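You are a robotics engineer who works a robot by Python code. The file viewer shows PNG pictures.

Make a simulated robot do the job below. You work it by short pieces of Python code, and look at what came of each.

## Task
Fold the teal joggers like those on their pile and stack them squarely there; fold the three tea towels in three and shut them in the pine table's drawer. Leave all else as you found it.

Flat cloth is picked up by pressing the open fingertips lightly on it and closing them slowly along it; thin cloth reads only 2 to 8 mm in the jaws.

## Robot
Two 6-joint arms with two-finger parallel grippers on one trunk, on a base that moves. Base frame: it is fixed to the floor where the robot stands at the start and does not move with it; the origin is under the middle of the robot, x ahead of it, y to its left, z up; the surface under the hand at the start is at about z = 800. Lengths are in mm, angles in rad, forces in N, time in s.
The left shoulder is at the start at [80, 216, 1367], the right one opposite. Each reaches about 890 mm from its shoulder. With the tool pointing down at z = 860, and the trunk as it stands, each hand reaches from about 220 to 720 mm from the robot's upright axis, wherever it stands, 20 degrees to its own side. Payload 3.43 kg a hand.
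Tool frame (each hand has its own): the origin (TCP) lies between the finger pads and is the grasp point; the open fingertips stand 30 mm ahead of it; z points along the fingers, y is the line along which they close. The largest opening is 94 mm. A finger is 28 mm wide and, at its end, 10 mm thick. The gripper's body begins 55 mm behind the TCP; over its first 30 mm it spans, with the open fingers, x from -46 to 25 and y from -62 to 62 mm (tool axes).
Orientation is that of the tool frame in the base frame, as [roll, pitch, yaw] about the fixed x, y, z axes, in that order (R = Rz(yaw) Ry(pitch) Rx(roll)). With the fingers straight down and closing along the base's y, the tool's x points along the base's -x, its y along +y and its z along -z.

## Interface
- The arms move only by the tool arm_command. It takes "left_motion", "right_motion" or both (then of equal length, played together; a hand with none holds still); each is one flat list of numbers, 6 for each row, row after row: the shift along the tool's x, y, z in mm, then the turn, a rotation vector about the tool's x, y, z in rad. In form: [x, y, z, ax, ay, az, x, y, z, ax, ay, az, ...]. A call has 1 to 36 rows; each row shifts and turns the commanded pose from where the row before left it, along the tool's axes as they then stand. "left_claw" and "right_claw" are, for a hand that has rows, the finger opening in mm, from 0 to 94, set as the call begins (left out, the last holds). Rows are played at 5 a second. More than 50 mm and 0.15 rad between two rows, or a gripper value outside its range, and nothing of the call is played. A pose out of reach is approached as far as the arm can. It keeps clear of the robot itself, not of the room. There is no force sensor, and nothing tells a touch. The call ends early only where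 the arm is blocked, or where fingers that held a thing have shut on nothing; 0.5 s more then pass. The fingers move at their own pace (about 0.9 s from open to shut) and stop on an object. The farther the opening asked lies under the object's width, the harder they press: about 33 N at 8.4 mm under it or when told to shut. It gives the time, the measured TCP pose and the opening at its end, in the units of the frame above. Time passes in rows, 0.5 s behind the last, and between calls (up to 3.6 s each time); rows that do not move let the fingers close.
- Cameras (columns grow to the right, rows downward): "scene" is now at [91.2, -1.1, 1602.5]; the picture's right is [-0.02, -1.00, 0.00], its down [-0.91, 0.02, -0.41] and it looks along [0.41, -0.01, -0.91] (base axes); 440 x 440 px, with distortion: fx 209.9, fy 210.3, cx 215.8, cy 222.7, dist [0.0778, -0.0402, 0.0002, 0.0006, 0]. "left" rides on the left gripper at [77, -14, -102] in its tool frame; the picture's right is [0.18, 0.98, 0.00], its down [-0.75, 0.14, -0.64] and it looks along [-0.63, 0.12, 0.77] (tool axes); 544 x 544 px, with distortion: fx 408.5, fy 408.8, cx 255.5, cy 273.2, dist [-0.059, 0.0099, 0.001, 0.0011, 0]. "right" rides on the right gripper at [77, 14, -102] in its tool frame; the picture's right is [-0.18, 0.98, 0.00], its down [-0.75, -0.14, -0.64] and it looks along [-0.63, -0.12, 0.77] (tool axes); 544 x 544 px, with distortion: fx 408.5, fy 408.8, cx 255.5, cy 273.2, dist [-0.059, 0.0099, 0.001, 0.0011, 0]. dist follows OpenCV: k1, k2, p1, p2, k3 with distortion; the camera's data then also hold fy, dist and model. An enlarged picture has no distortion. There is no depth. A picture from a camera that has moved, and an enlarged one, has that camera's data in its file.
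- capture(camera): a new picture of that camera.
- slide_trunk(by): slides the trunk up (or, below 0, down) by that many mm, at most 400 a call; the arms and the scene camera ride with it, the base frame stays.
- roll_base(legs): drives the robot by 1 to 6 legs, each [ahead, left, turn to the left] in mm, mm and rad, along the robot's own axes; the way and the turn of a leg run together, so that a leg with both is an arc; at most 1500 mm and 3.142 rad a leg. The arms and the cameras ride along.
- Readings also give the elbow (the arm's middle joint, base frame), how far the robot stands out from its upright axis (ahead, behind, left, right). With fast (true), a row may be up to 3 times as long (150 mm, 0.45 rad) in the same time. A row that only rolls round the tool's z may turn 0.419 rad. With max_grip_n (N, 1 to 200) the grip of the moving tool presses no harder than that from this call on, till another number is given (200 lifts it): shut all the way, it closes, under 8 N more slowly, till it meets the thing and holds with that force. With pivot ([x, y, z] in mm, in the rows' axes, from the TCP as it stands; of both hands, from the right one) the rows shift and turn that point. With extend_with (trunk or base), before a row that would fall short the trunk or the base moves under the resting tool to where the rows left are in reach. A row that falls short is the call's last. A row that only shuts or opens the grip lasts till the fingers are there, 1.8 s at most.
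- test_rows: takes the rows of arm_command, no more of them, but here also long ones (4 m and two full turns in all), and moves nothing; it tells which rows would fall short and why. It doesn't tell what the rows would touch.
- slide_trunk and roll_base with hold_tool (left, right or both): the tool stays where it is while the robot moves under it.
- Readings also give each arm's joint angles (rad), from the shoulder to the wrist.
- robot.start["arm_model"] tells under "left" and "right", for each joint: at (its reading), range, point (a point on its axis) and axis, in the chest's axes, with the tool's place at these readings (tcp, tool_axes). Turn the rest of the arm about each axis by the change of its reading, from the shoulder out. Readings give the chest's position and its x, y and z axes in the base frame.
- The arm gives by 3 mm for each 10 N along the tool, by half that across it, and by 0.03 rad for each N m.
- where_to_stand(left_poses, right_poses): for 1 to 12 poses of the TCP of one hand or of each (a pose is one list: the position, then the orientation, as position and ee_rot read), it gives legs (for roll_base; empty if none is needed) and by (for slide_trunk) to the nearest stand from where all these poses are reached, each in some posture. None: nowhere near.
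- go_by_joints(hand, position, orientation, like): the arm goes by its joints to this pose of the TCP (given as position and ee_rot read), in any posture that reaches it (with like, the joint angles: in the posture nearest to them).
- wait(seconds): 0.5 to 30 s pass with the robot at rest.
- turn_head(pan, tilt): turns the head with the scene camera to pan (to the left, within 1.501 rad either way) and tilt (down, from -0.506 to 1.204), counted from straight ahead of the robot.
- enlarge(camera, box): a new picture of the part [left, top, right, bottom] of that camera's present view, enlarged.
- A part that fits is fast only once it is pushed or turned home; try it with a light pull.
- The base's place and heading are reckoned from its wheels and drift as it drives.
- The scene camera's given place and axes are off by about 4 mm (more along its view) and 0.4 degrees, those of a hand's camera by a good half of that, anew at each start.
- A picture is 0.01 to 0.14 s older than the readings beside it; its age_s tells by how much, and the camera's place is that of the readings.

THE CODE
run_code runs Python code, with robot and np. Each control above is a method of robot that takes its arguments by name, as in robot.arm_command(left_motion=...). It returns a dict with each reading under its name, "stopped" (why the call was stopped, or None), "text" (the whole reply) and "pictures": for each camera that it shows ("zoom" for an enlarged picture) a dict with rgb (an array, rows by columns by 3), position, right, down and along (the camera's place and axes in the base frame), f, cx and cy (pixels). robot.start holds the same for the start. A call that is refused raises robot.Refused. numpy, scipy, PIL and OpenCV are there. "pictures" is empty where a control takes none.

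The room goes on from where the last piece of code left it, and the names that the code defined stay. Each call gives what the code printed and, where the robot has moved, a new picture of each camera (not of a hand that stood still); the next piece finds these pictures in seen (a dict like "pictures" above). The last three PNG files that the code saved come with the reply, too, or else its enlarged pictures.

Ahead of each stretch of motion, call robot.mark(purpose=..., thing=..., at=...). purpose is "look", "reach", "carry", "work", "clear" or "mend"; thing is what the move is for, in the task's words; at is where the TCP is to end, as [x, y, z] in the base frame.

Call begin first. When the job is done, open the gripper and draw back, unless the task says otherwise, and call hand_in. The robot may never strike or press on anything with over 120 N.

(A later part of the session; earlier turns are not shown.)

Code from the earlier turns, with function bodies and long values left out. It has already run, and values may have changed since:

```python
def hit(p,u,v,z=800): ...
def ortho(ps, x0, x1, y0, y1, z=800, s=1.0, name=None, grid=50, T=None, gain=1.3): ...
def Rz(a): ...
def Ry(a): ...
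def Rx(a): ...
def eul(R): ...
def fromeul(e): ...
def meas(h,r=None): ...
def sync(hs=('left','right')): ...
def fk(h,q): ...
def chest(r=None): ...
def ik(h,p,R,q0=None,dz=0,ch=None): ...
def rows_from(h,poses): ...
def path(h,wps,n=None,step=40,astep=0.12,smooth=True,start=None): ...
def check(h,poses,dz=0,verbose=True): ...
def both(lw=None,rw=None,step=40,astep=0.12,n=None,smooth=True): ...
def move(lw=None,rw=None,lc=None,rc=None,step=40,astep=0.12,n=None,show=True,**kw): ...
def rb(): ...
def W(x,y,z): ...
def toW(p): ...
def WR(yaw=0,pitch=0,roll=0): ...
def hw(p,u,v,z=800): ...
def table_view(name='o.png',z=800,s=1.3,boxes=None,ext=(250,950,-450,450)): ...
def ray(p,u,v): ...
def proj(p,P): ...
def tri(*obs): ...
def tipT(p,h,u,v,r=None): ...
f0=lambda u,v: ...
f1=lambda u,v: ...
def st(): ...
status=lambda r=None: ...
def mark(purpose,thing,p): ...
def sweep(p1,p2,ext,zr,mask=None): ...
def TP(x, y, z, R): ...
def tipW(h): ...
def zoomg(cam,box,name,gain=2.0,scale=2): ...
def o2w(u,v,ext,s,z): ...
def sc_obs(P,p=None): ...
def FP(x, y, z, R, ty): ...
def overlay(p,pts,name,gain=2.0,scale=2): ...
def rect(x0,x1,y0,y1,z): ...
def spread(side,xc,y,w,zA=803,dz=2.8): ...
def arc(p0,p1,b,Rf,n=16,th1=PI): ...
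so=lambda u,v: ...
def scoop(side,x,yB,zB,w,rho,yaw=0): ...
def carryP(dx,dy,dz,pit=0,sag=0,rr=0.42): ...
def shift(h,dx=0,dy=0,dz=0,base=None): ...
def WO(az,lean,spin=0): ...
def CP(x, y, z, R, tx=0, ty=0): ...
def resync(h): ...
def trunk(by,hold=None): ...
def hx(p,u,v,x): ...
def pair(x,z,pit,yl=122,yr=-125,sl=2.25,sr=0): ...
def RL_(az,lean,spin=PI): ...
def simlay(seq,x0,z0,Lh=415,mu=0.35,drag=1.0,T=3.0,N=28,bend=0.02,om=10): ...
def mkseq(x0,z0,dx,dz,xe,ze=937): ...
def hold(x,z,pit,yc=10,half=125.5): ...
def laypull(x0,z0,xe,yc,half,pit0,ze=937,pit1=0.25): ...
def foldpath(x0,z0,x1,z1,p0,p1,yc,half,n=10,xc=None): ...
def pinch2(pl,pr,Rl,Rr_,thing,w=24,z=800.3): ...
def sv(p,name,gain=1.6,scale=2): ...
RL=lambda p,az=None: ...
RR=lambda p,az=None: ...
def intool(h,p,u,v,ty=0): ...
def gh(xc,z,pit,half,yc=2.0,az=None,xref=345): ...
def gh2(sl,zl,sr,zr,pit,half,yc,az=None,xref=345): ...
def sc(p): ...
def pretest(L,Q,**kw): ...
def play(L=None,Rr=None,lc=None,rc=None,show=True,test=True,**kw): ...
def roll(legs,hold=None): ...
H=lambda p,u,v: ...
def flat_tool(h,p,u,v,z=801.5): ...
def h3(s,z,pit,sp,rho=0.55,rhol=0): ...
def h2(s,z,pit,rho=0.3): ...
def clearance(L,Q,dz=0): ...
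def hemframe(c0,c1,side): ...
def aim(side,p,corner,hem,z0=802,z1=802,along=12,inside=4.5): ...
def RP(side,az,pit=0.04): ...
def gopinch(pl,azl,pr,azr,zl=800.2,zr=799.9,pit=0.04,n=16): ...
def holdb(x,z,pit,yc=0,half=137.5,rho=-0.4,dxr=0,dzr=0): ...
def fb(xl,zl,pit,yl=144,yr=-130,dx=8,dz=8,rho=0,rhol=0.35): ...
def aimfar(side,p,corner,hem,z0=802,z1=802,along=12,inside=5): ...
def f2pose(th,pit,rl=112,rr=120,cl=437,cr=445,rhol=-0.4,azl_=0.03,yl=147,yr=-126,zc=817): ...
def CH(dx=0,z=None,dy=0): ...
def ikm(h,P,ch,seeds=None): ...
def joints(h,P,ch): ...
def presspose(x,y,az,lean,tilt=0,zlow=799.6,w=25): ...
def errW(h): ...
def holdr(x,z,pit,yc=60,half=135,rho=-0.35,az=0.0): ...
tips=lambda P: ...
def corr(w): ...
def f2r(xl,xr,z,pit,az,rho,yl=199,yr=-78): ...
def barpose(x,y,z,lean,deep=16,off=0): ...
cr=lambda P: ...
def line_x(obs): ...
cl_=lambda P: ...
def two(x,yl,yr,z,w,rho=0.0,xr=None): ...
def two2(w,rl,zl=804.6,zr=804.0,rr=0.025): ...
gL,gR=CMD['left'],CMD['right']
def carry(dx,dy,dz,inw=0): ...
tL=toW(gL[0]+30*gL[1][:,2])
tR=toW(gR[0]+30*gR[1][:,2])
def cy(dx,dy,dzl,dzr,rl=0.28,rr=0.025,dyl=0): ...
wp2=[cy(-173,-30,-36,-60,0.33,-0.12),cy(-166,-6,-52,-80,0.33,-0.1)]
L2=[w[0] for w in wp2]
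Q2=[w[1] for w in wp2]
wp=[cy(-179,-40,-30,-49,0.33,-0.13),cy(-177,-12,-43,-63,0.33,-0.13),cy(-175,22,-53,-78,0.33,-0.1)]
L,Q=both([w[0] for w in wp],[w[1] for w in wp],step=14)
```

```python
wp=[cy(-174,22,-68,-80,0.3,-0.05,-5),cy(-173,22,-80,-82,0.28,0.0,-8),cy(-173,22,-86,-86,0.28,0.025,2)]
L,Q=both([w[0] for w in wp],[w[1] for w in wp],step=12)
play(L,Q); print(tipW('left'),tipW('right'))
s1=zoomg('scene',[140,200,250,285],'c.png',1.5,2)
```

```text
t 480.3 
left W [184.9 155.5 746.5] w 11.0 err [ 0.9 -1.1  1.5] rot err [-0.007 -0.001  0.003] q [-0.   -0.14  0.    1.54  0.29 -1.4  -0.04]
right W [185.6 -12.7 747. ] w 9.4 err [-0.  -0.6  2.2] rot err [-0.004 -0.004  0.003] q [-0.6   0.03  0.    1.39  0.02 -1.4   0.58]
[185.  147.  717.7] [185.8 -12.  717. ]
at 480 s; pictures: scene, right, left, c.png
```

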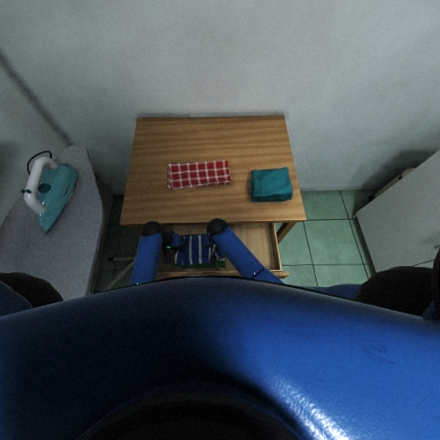

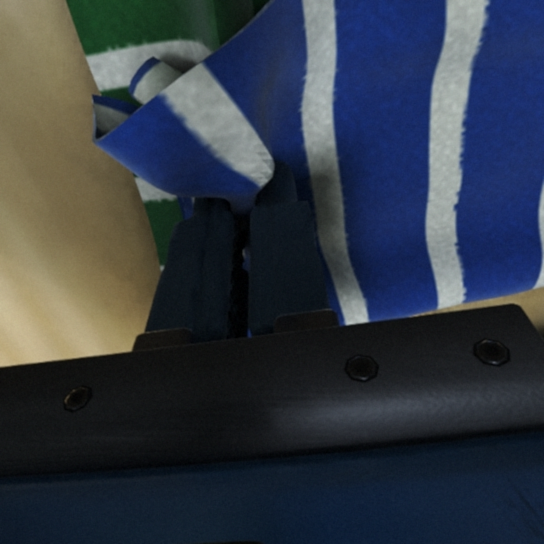

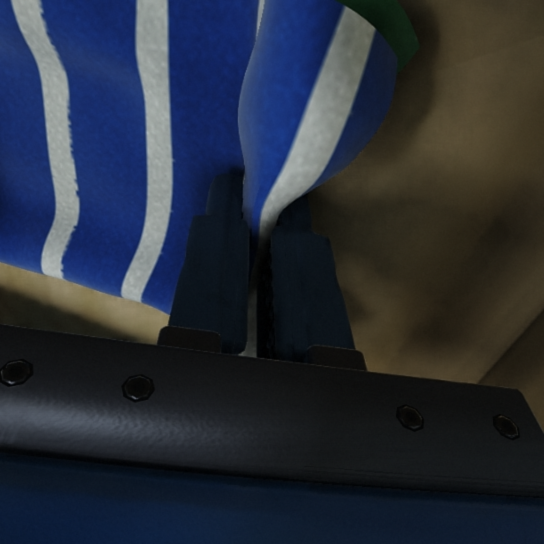

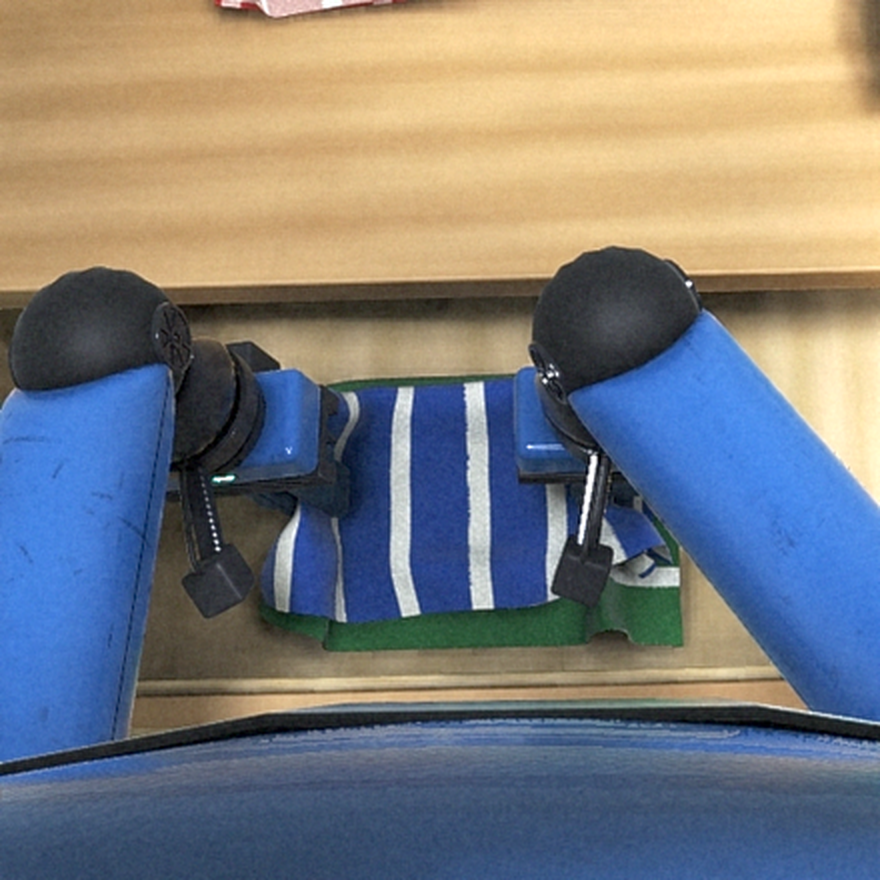

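```python
XD=185; FZ=711.0
eL,eR=np.array([0.8,-1.5,0.4]),np.array([-0.2,-0.6,1.7])
def dr(w,rl,zl=5.6,zr=4.2,rr=0.025,yl=139.5,yr=-4.5,x=XD): return corr((scoop('left',x,yl,FZ+zl,w,rl),scoop('right',x,yr,FZ+zr,w,rr)))
mark('work','green and blue tea towels',dr(62,0.08)[0][0])
for w,rl in ((27,0.19),(44,0.12),(62,0.08)):
    p=dr(w,rl); play([p[0]],[p[1]],lc=w,rc=w,max_grip_n=200,show=(w==62))
s1=zoomg('scene',[140,200,250,285],'c.png',1.5,2)
pl_=zoomg('left',[0,0,544,544],'a.png',1.7,2); pr_=zoomg('right',[0,0,544,544],'b.png',1.6,2)
```

```text
t 483.1 
left W [185.6 174.4 743.8] w 61.9 err [ 1.4 -0.9  0.3] rot err [-0.002 -0.004 -0.002] q [-0.08 -0.14  0.    1.55  0.08 -1.4   0.07]
right W [184.8 -36.7 744.5] w 62.5 err [-0.4 -0.   1.8] rot err [-0.004 -0.004  0.003] q [-0.54 -0.01  0.    1.42  0.02 -1.4   0.52]
at 483 s; pictures: scene, right, left, c.png, a.png, b.png
```

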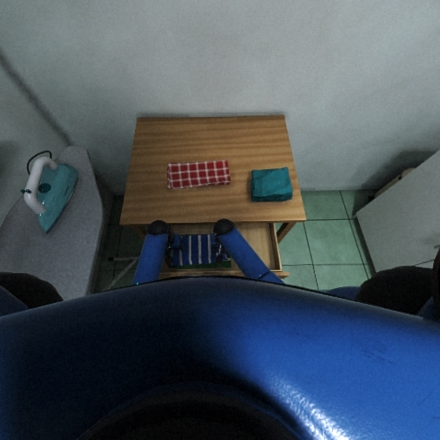

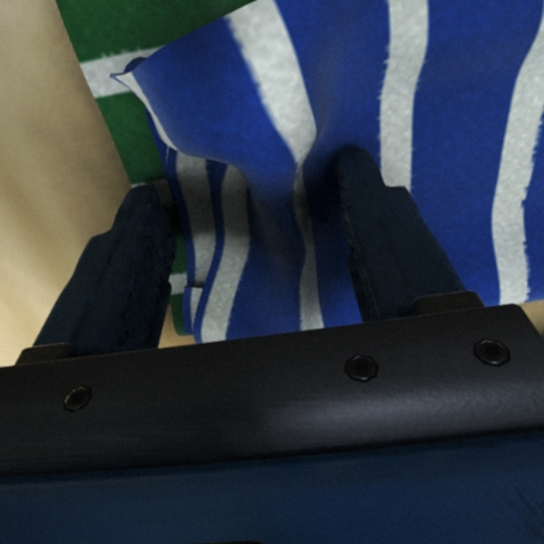

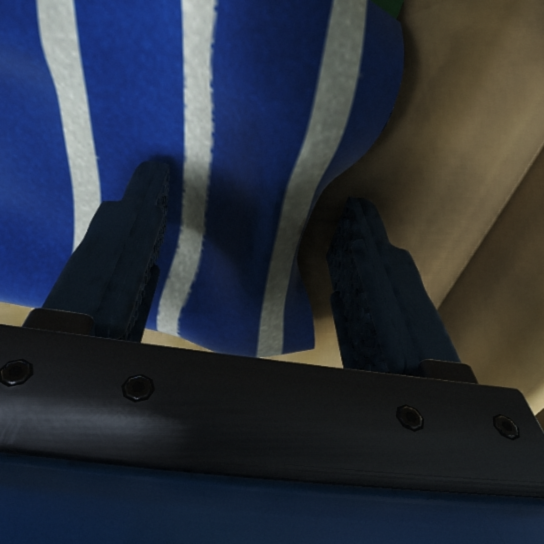

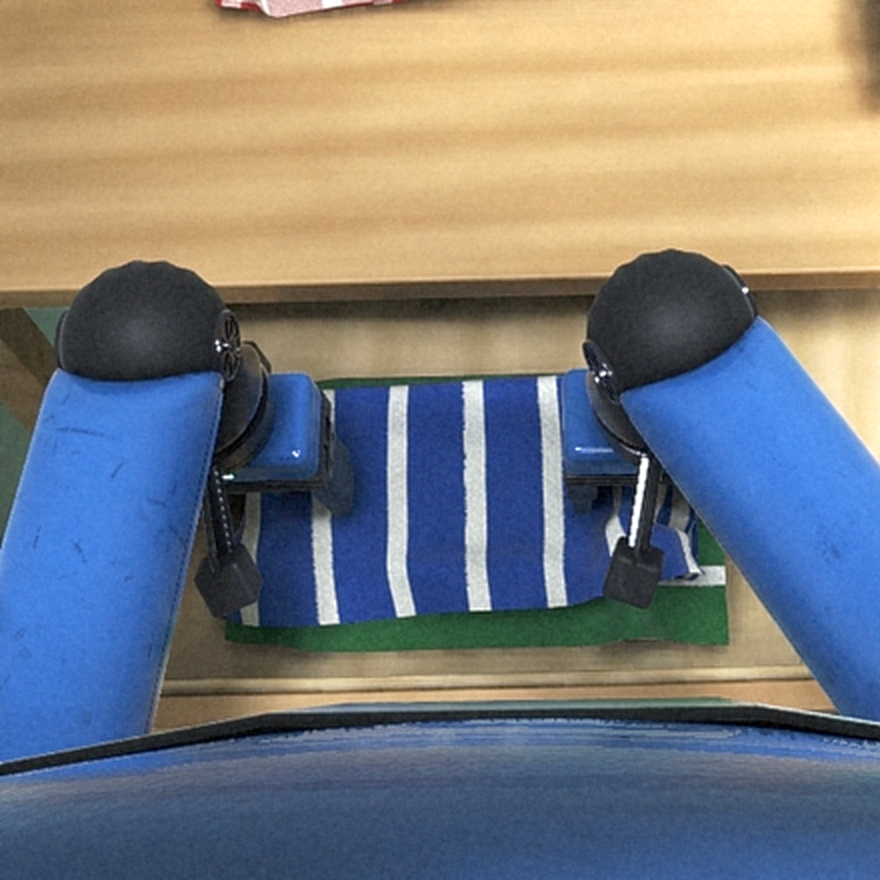

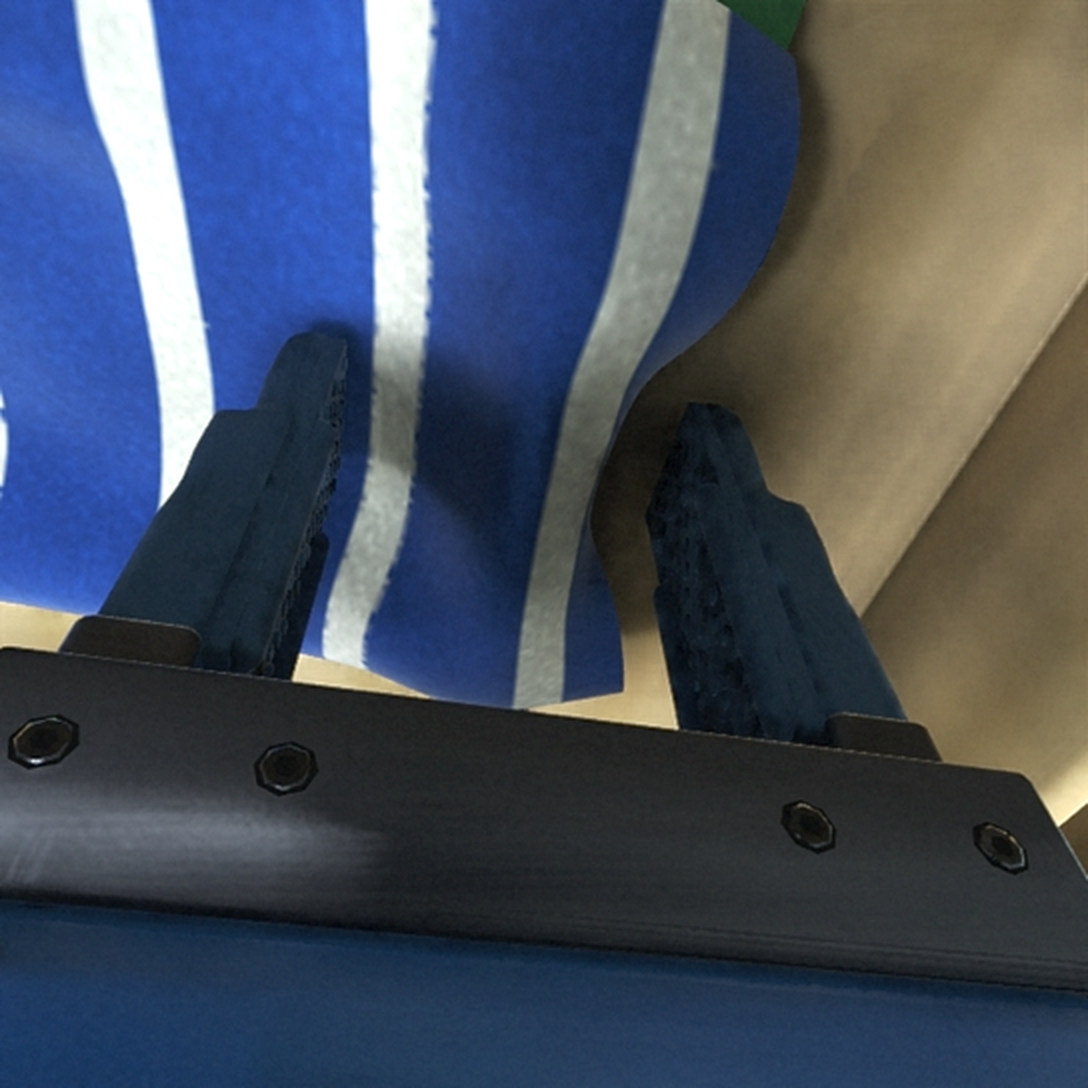

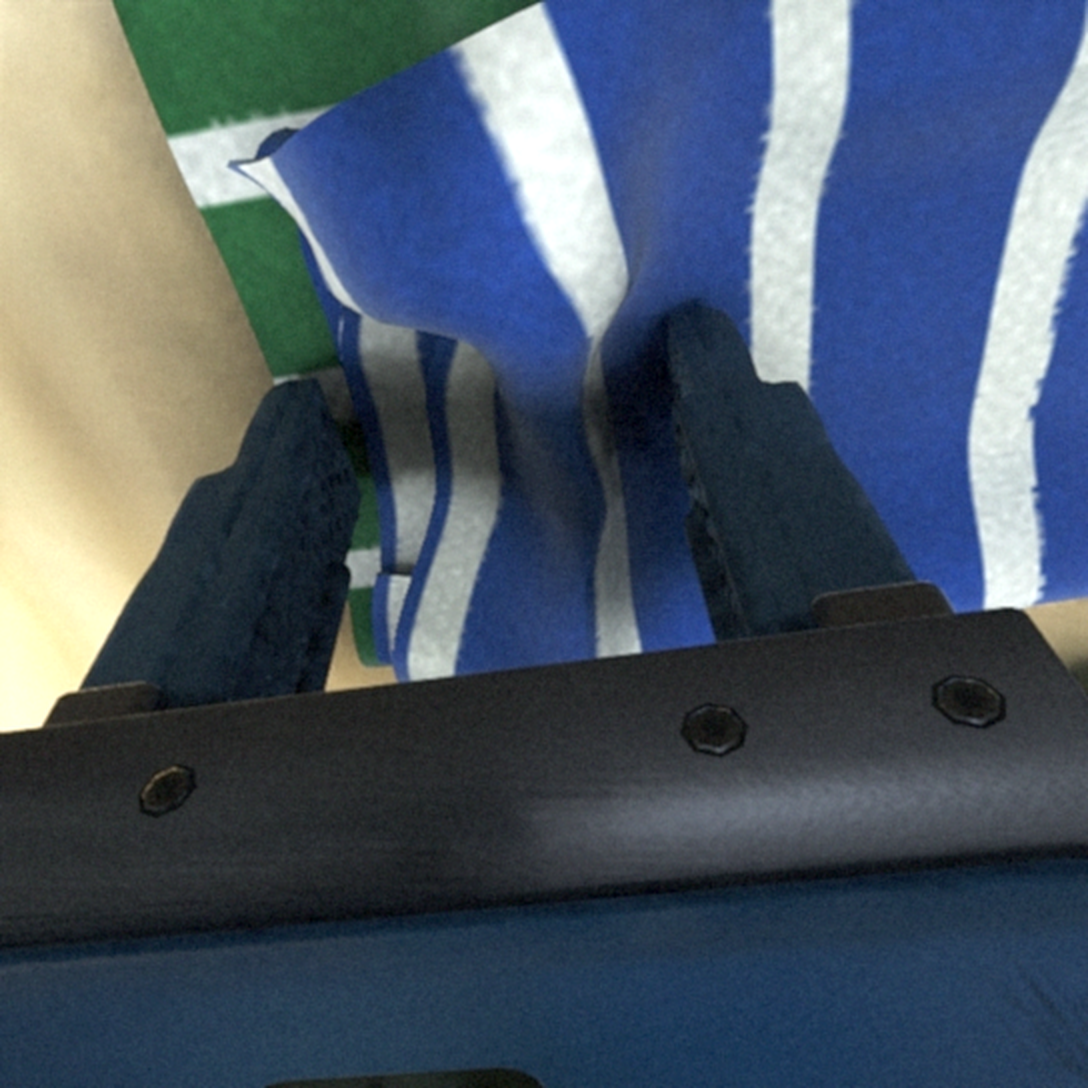

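```python
mark('clear','green and blue tea towels',shift('left',0,0,35)[0])
p=dr(62,0.0,zl=42,zr=42,rr=0.0,yl=139.5,yr=-4.5)
move([p[0]],[p[1]],step=18); print(tipW('left'),tipW('right'))
s1=zoomg('scene',[150,215,245,280],'c.png',1.7,2)
pl_=zoomg('left',[60,0,460,400],'a.png',1.8,2); pr_=zoomg('right',[60,0,460,400],'b.png',1.7,2)
```

```text
t 484.2 
left W [185.4 171.7 783.6] w 61.9 err [ 1.2 -1.3  1. ] rot err [-0.002 -0.002 -0.004] q [-0.14 -0.16  0.    1.7   0.   -1.54  0.15]
right W [185.1 -36.8 783.6] w 62.5 err [-0.1 -0.9  2.3] rot err [-0.    -0.007  0.002] q [-0.55 -0.03  0.    1.56 -0.   -1.53  0.54]
[185.4 171.7 753.6] [185.3 -36.8 753.6]
at 484 s; pictures: scene, right, left, c.png, a.png, b.png
```

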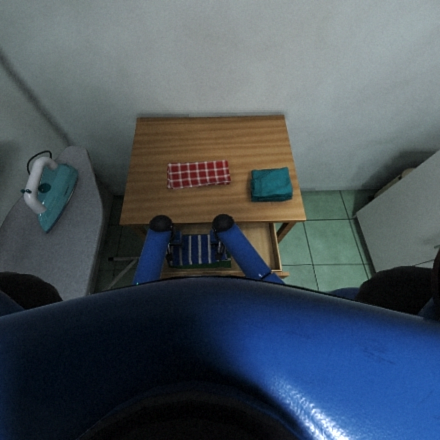

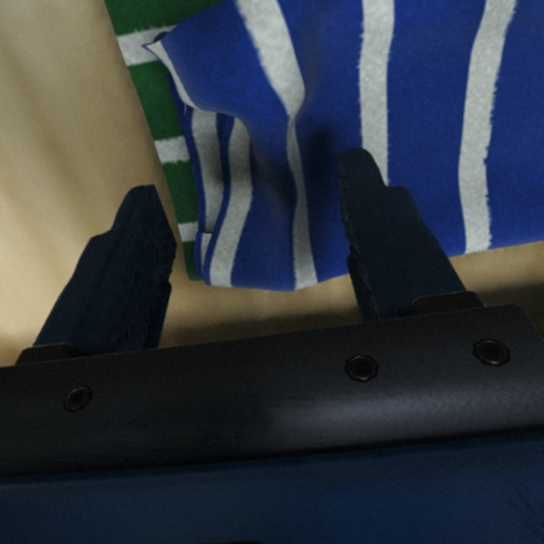

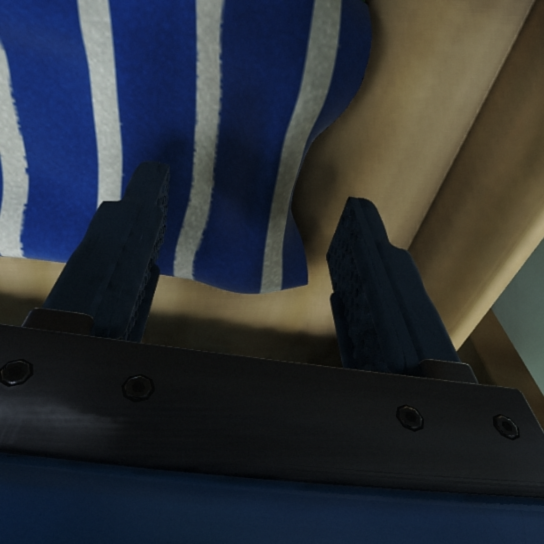

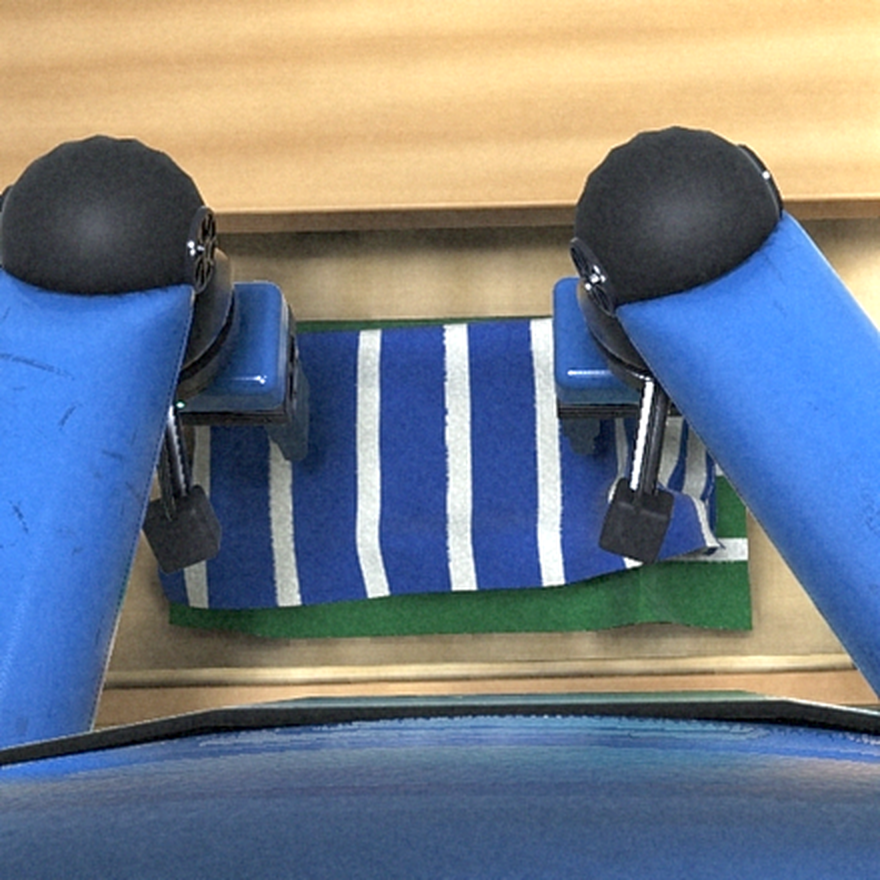

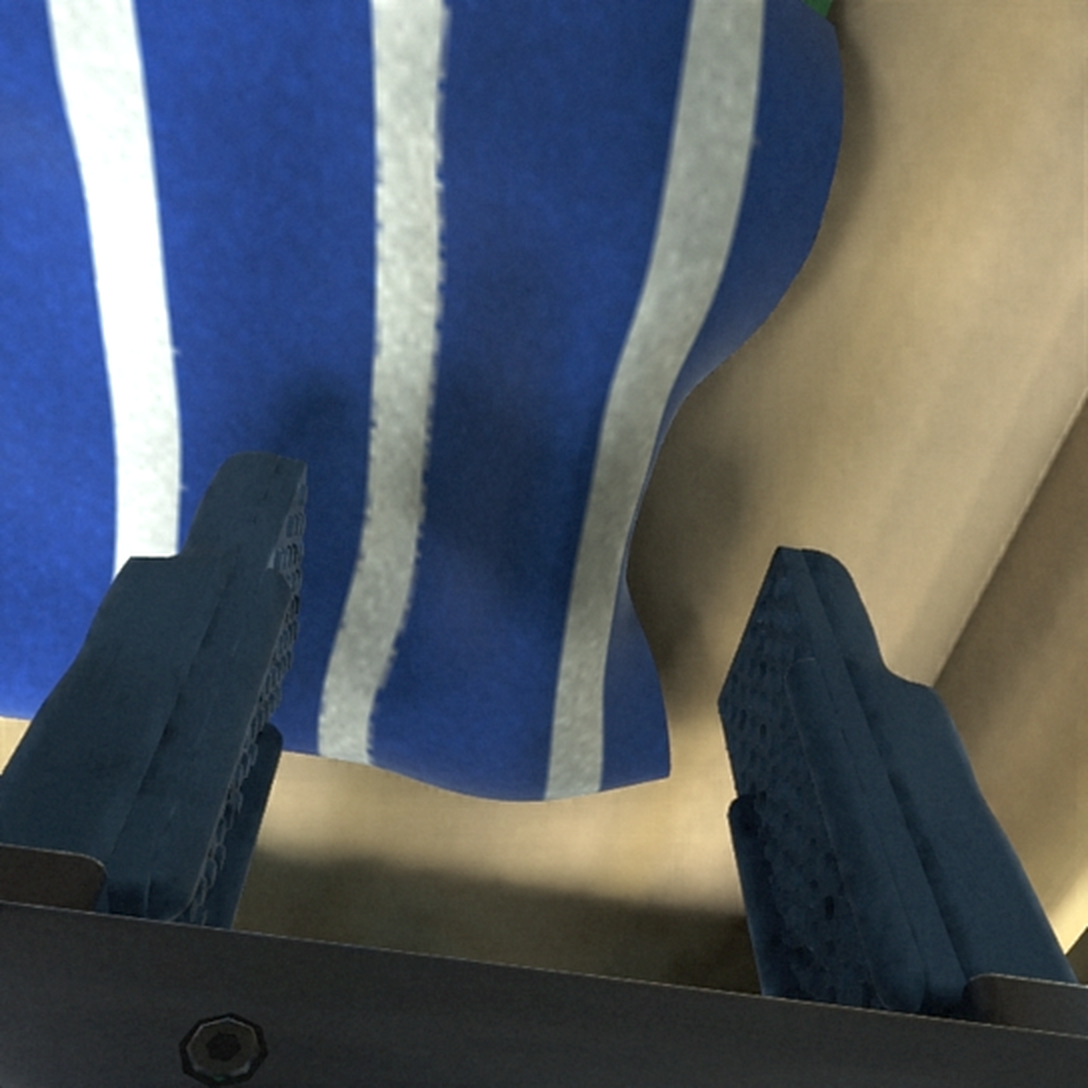

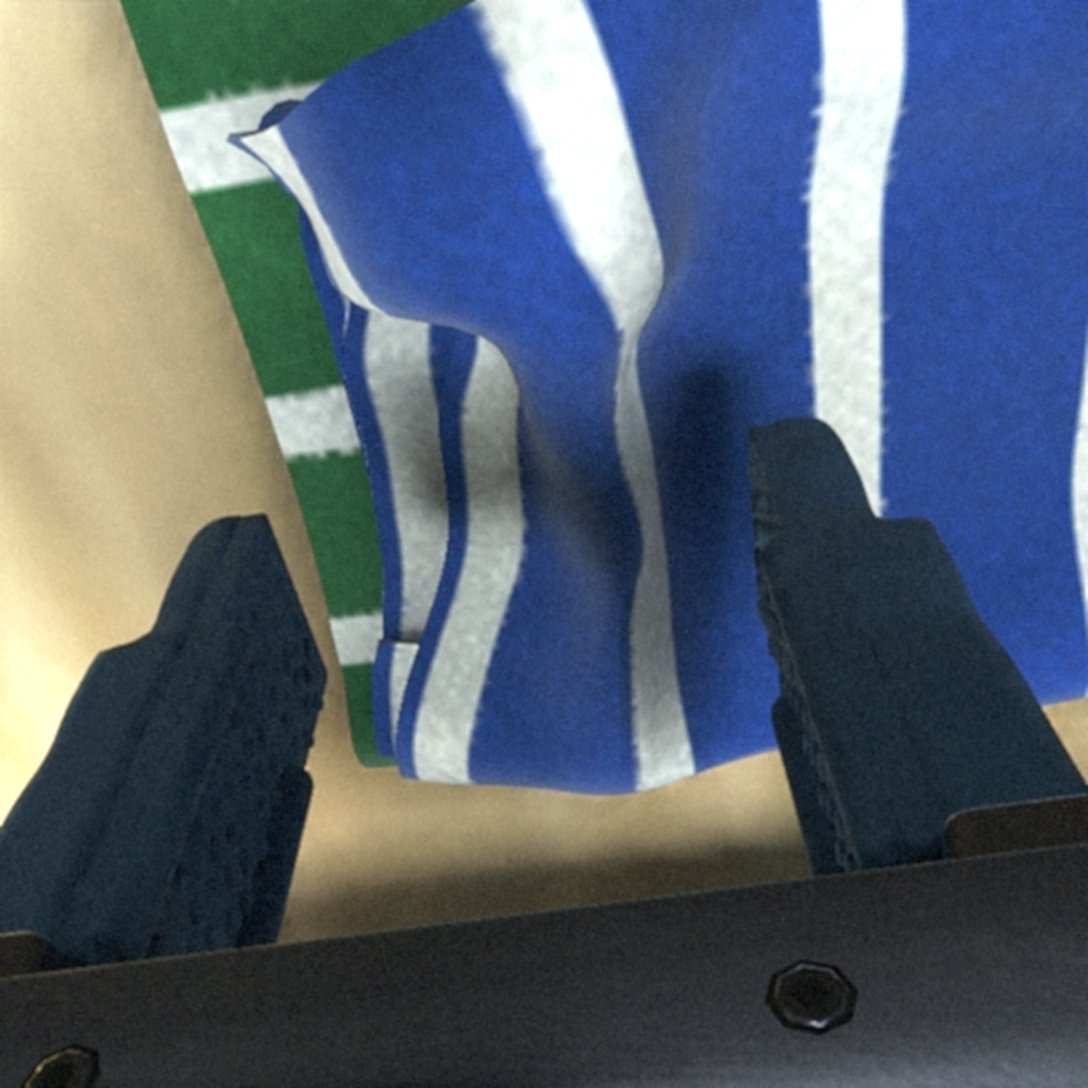

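```python
print('R green edge',hw(pr_,290/2,480/2,712),'blue low',hw(pr_,372/2,480/2,716),'top flap edge',hw(pr_,450/2,490/2,719),'stripe in',hw(pr_,522/2,490/2,722),'2nd stripe',hw(pr_,632/2,470/2,725),'3rd',hw(pr_,845/2,400/2,720))
print('L edge',[list(hw(pl_,u/2,v/2,z)[:2]) for u,v,z in ((842,100,715),(690,390,715),(630,560,718),(668,775,725))],'stripe',hw(pl_,610/2,490/2,728),'2nd',hw(pl_,400/2,420/2,720),'3rd',hw(pl_,145/2,400/2,720))
print('scene green',hw(s1,752/2,630/2,711),hw(s1,170/2,623/2,711),hw(s1,450/2,635/2,711),'far',hw(s1,450/2,319/2,722))
P,R=meas('left')
print('left B tip etc',tipW('left'))
```

```text
R green edge [183.4 -80.  712. ] blue low [184.2 -64.9 716. ] top flap edge [187.  -51.6 719. ] stripe in [187.7 -39.3 722. ] 2nd stripe [186.  -20.9 725. ] 3rd [182.8  13.9 720. ]
L edge [[np.float64(125.8), np.float64(203.8)], [np.float64(168.8), np.float64(194.5)], [np.float64(199.4), np.float64(191.8)], [np.float64(241.5), np.float64(209.5)]] stripe [182.1 183.6 728. ] 2nd [180.2 149.1 720. ] 3rd [184.3 109.1 720. ]
scene green [ 95.8 -72.8 711. ] [105.9 202.4 711. ] [ 96.9  69.8 711. ] far [252.3  70.3 722. ]
left B tip etc [185.4 171.7 753.6]
at 484 s; pictures: none, as the robot has not moved
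```

```python
eL,eR=np.array([1.0,-1.3,0.7]),np.array([-0.2,-0.7,2.0])
R0=WR(0,0,0)
def sm(yl,zl,yr,zr,xl=187,xr=187): return corr((TP(xl,yl,zl,R0),TP(xr,yr,zr,R0)))
mark('work','green and blue tea towels',sm(205,713,-73,712)[0][0])
a=sm(186,745,-47,738); b=sm(190,738,-45,722); c=sm(190,736,-45,712.5)
L,Q=both([a[0],b[0],c[0]],[a[1],b[1],c[1]],step=10)
play(L,Q,lc=3,rc=3); print(tipW('left'),tipW('right'))
pl_=zoomg('left',[60,0,460,400],'a.png',1.8,2); pr_=zoomg('right',[60,0,460,400],'b.png',1.7,2)
```

```text
t 486.5 
left W [187.4 190.3 765.9] w 3.2 err [ 1.4 -1.   0.6] rot err [-0.003  0.001 -0.004] q [-0.08 -0.15  0.    1.63  0.   -1.48  0.08]
right W [186.8 -45.1 742.3] w 3.1 err [-0.4 -0.8  1.8] rot err [ 0.    -0.005  0.003] q [-0.53 -0.01  0.    1.41 -0.   -1.4   0.52]
[187.4 190.2 735.9] [187.  -45.1 712.3]
at 487 s; pictures: scene, right, left, a.png, b.png
```

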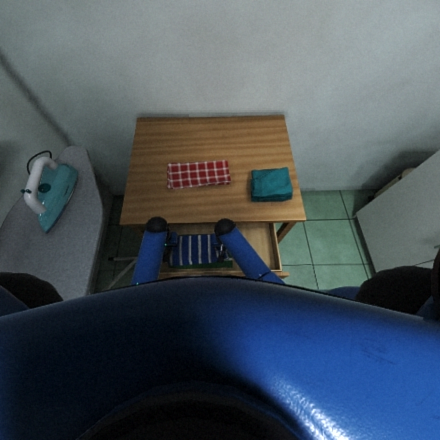

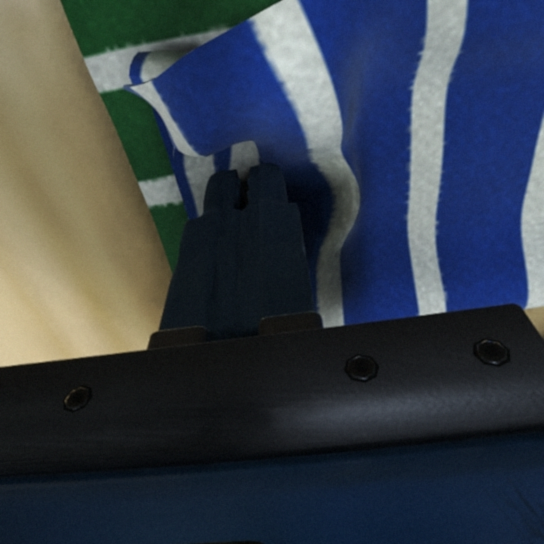

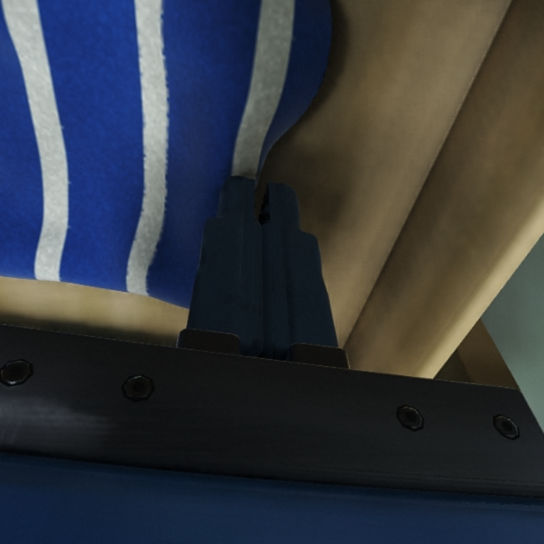

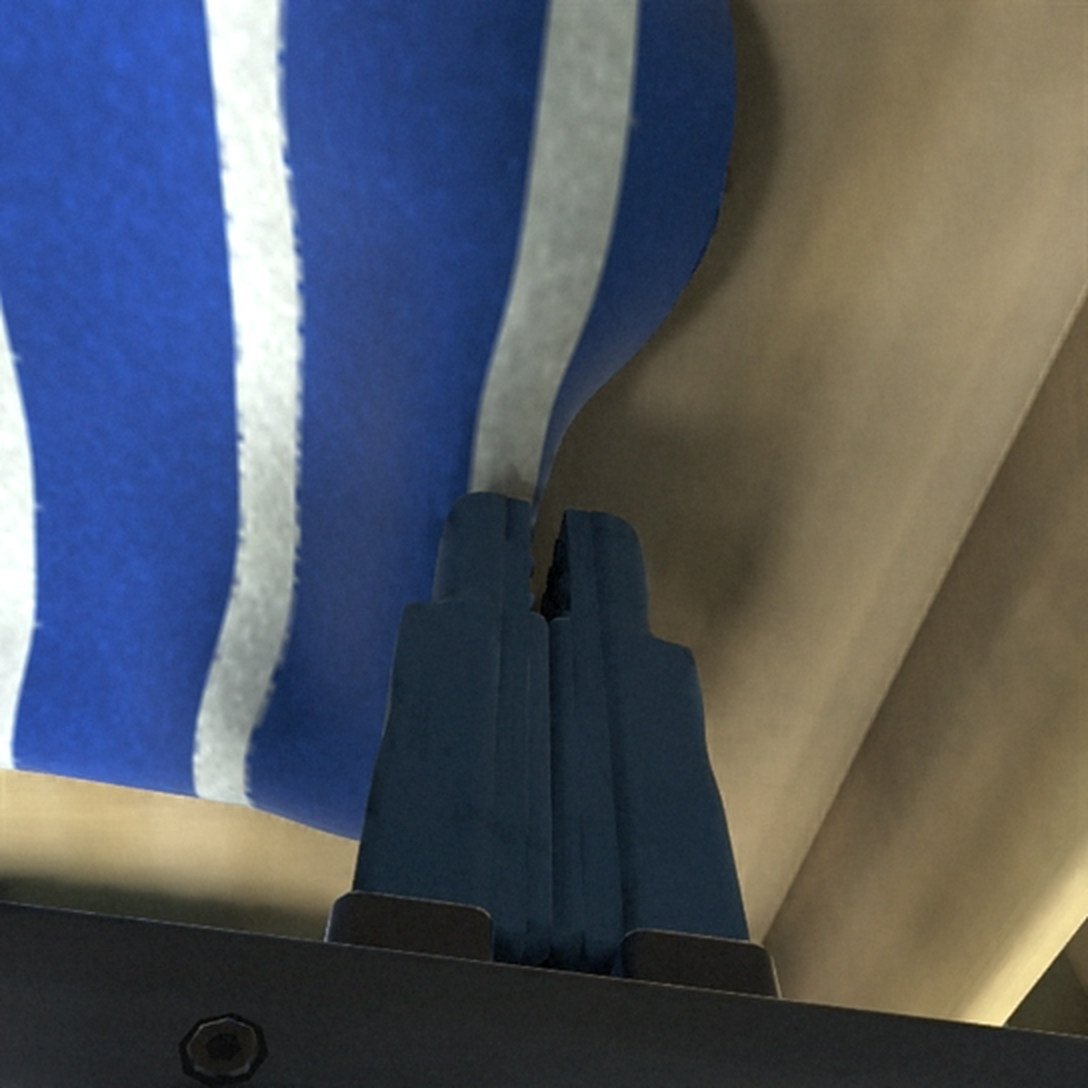

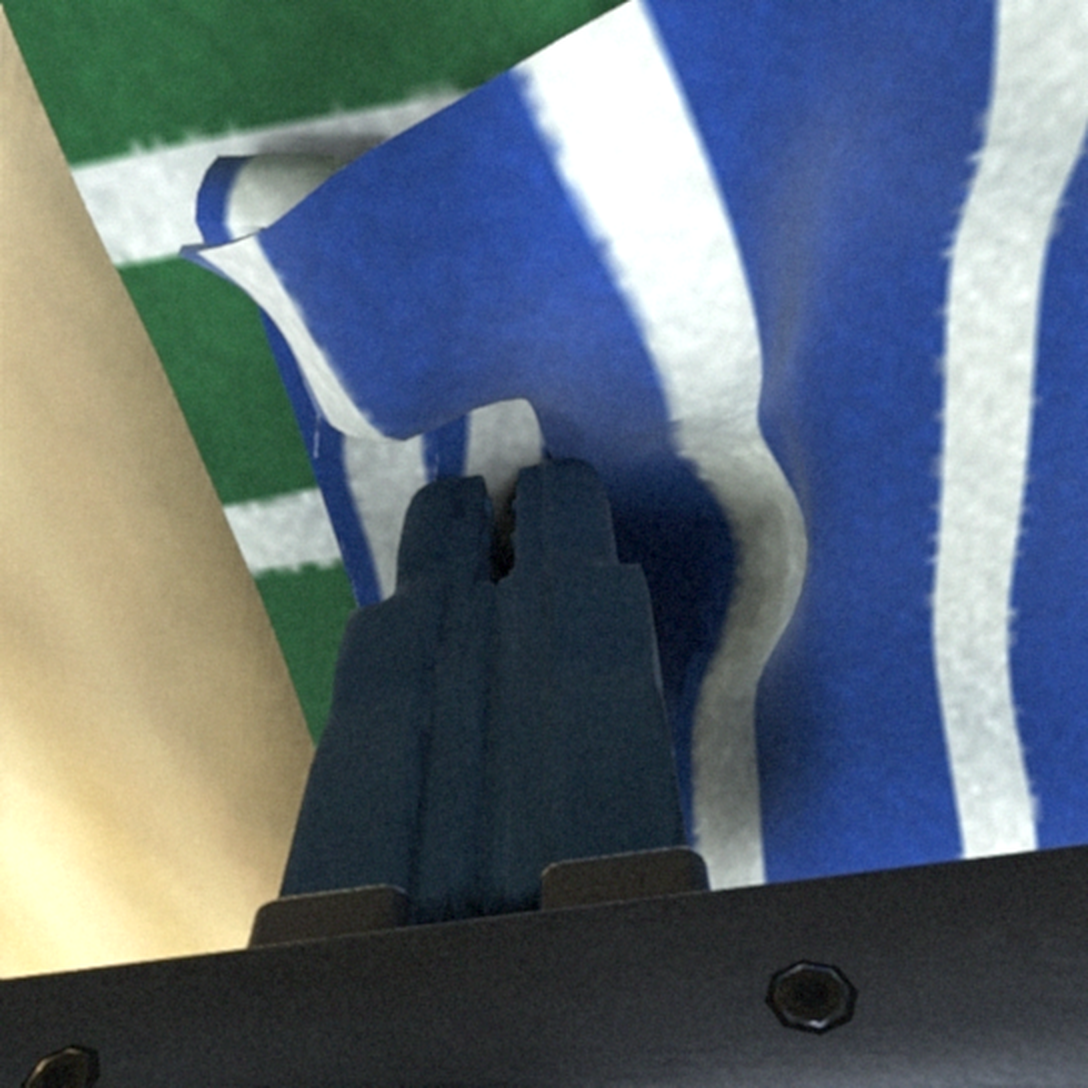

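```python
a=sm(184,733,-54,712); b=sm(175,722,-66,711.5); c=sm(166,711,-76,711)
L,Q=both([a[0],b[0],c[0]],[a[1],b[1],c[1]],step=7)
play(L,Q); print(tipW('left'),tipW('right'))
pl_=zoomg('left',[60,0,460,400],'a.png',1.8,2); pr_=zoomg('right',[60,0,460,400],'b.png',1.7,2)
```

```text
t 488.9 
left W [189.2 164.9 745.6] w 3.1 err [ 3.2 -2.4  5.3] rot err [-0.007 -0.003 -0.002] q [-0.16 -0.12  0.    1.54  0.   -1.41  0.17]
right W [187.2 -75.7 741. ] w 3.1 err [-0.  -0.4  2. ] rot err [ 0.    -0.005  0.003] q [-0.44 -0.04  0.    1.44  0.   -1.4   0.44]
[189.4 164.7 715.6] [187.3 -75.7 711. ]
at 489 s; pictures: scene, right, left, a.png, b.png
```

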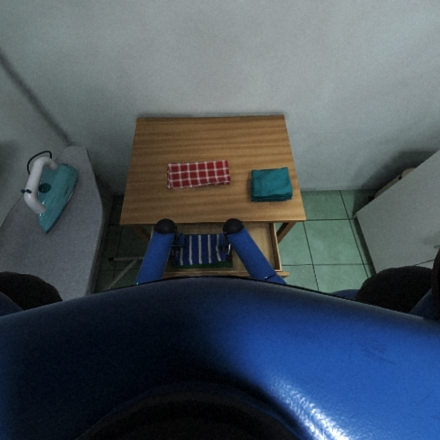

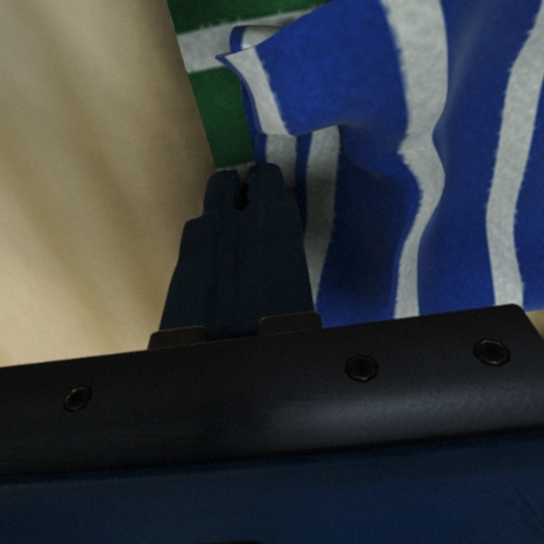

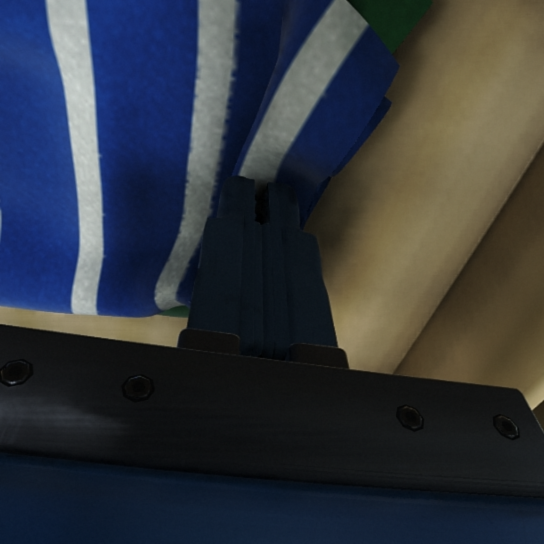

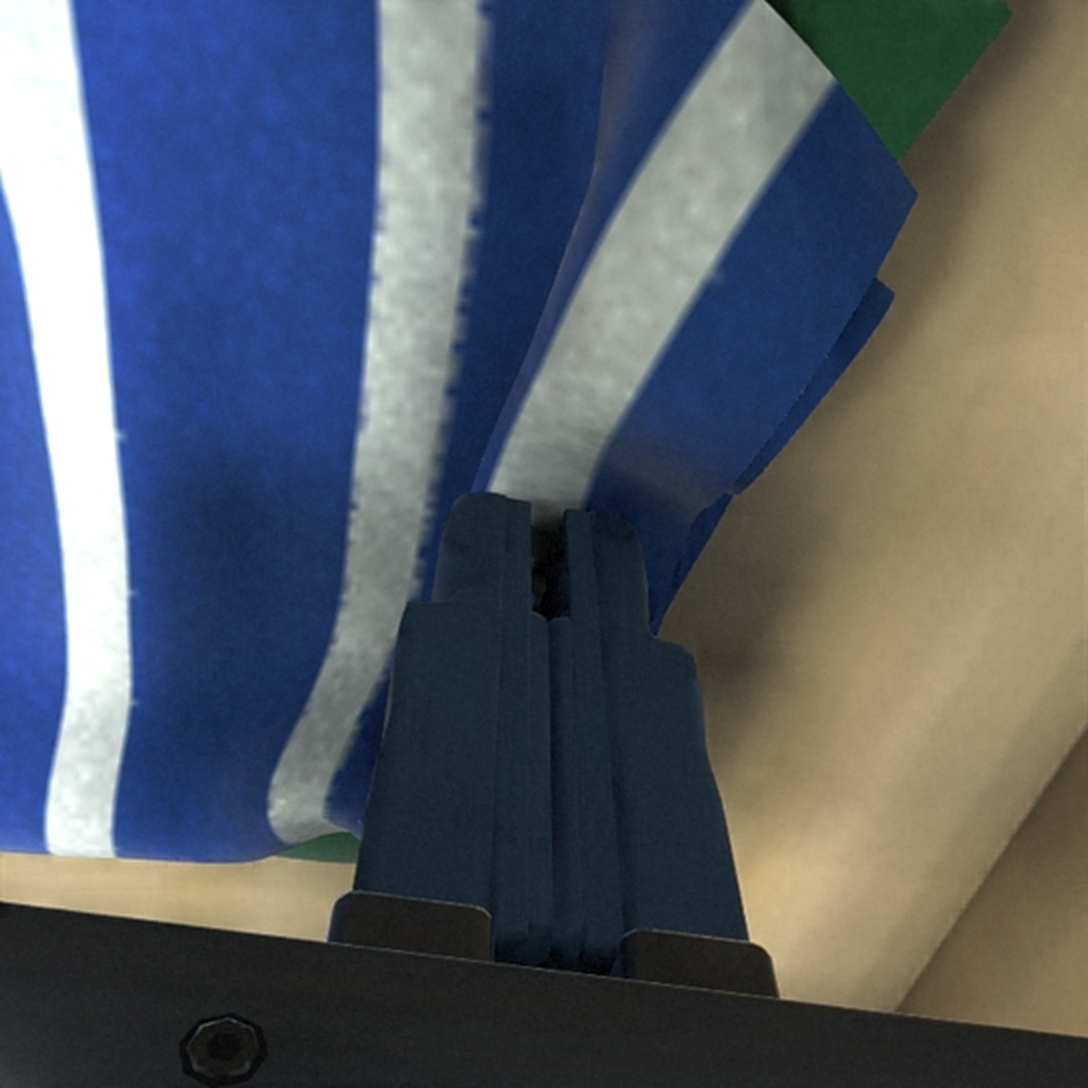

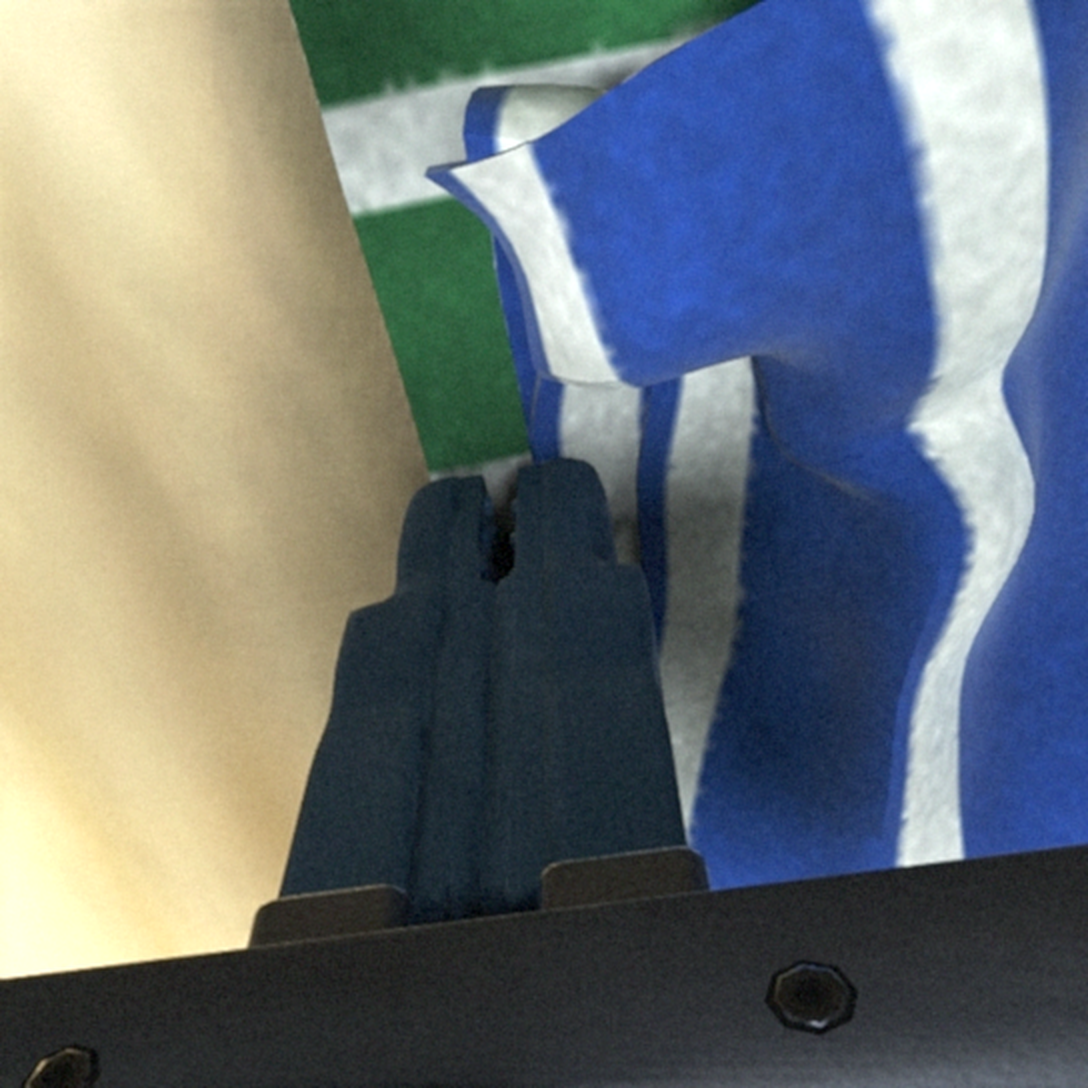

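```python
a=sm(166,712,-70,719); b=sm(166,712,-50,722); c=sm(166,712,-46,716); d=sm(166,712,-46,707)
L,Q=both([a[0],b[0],c[0],d[0]],[a[1],b[1],c[1],d[1]],step=11)
play(None,Q); print(tipW('left'),tipW('right'))
pr_=zoomg('right',[60,0,460,400],'b.png',1.7,2)
```

```text
t 490.5 
left W [189.2 165.  745.7] w 3.1 err [ 3.2 -2.3  5.4] rot err [-0.007 -0.003 -0.002] q [-0.16 -0.12  0.    1.54  0.   -1.41  0.17]
right W [187.5 -45.8 738.3] w 3.1 err [ 0.3 -0.5  3.3] rot err [ 0.    -0.005  0.003] q [-0.52 -0.    0.    1.39 -0.   -1.38  0.51]
[189.4 164.8 715.7] [187.7 -45.7 708.3]
at 490 s; pictures: scene, right, b.png
```

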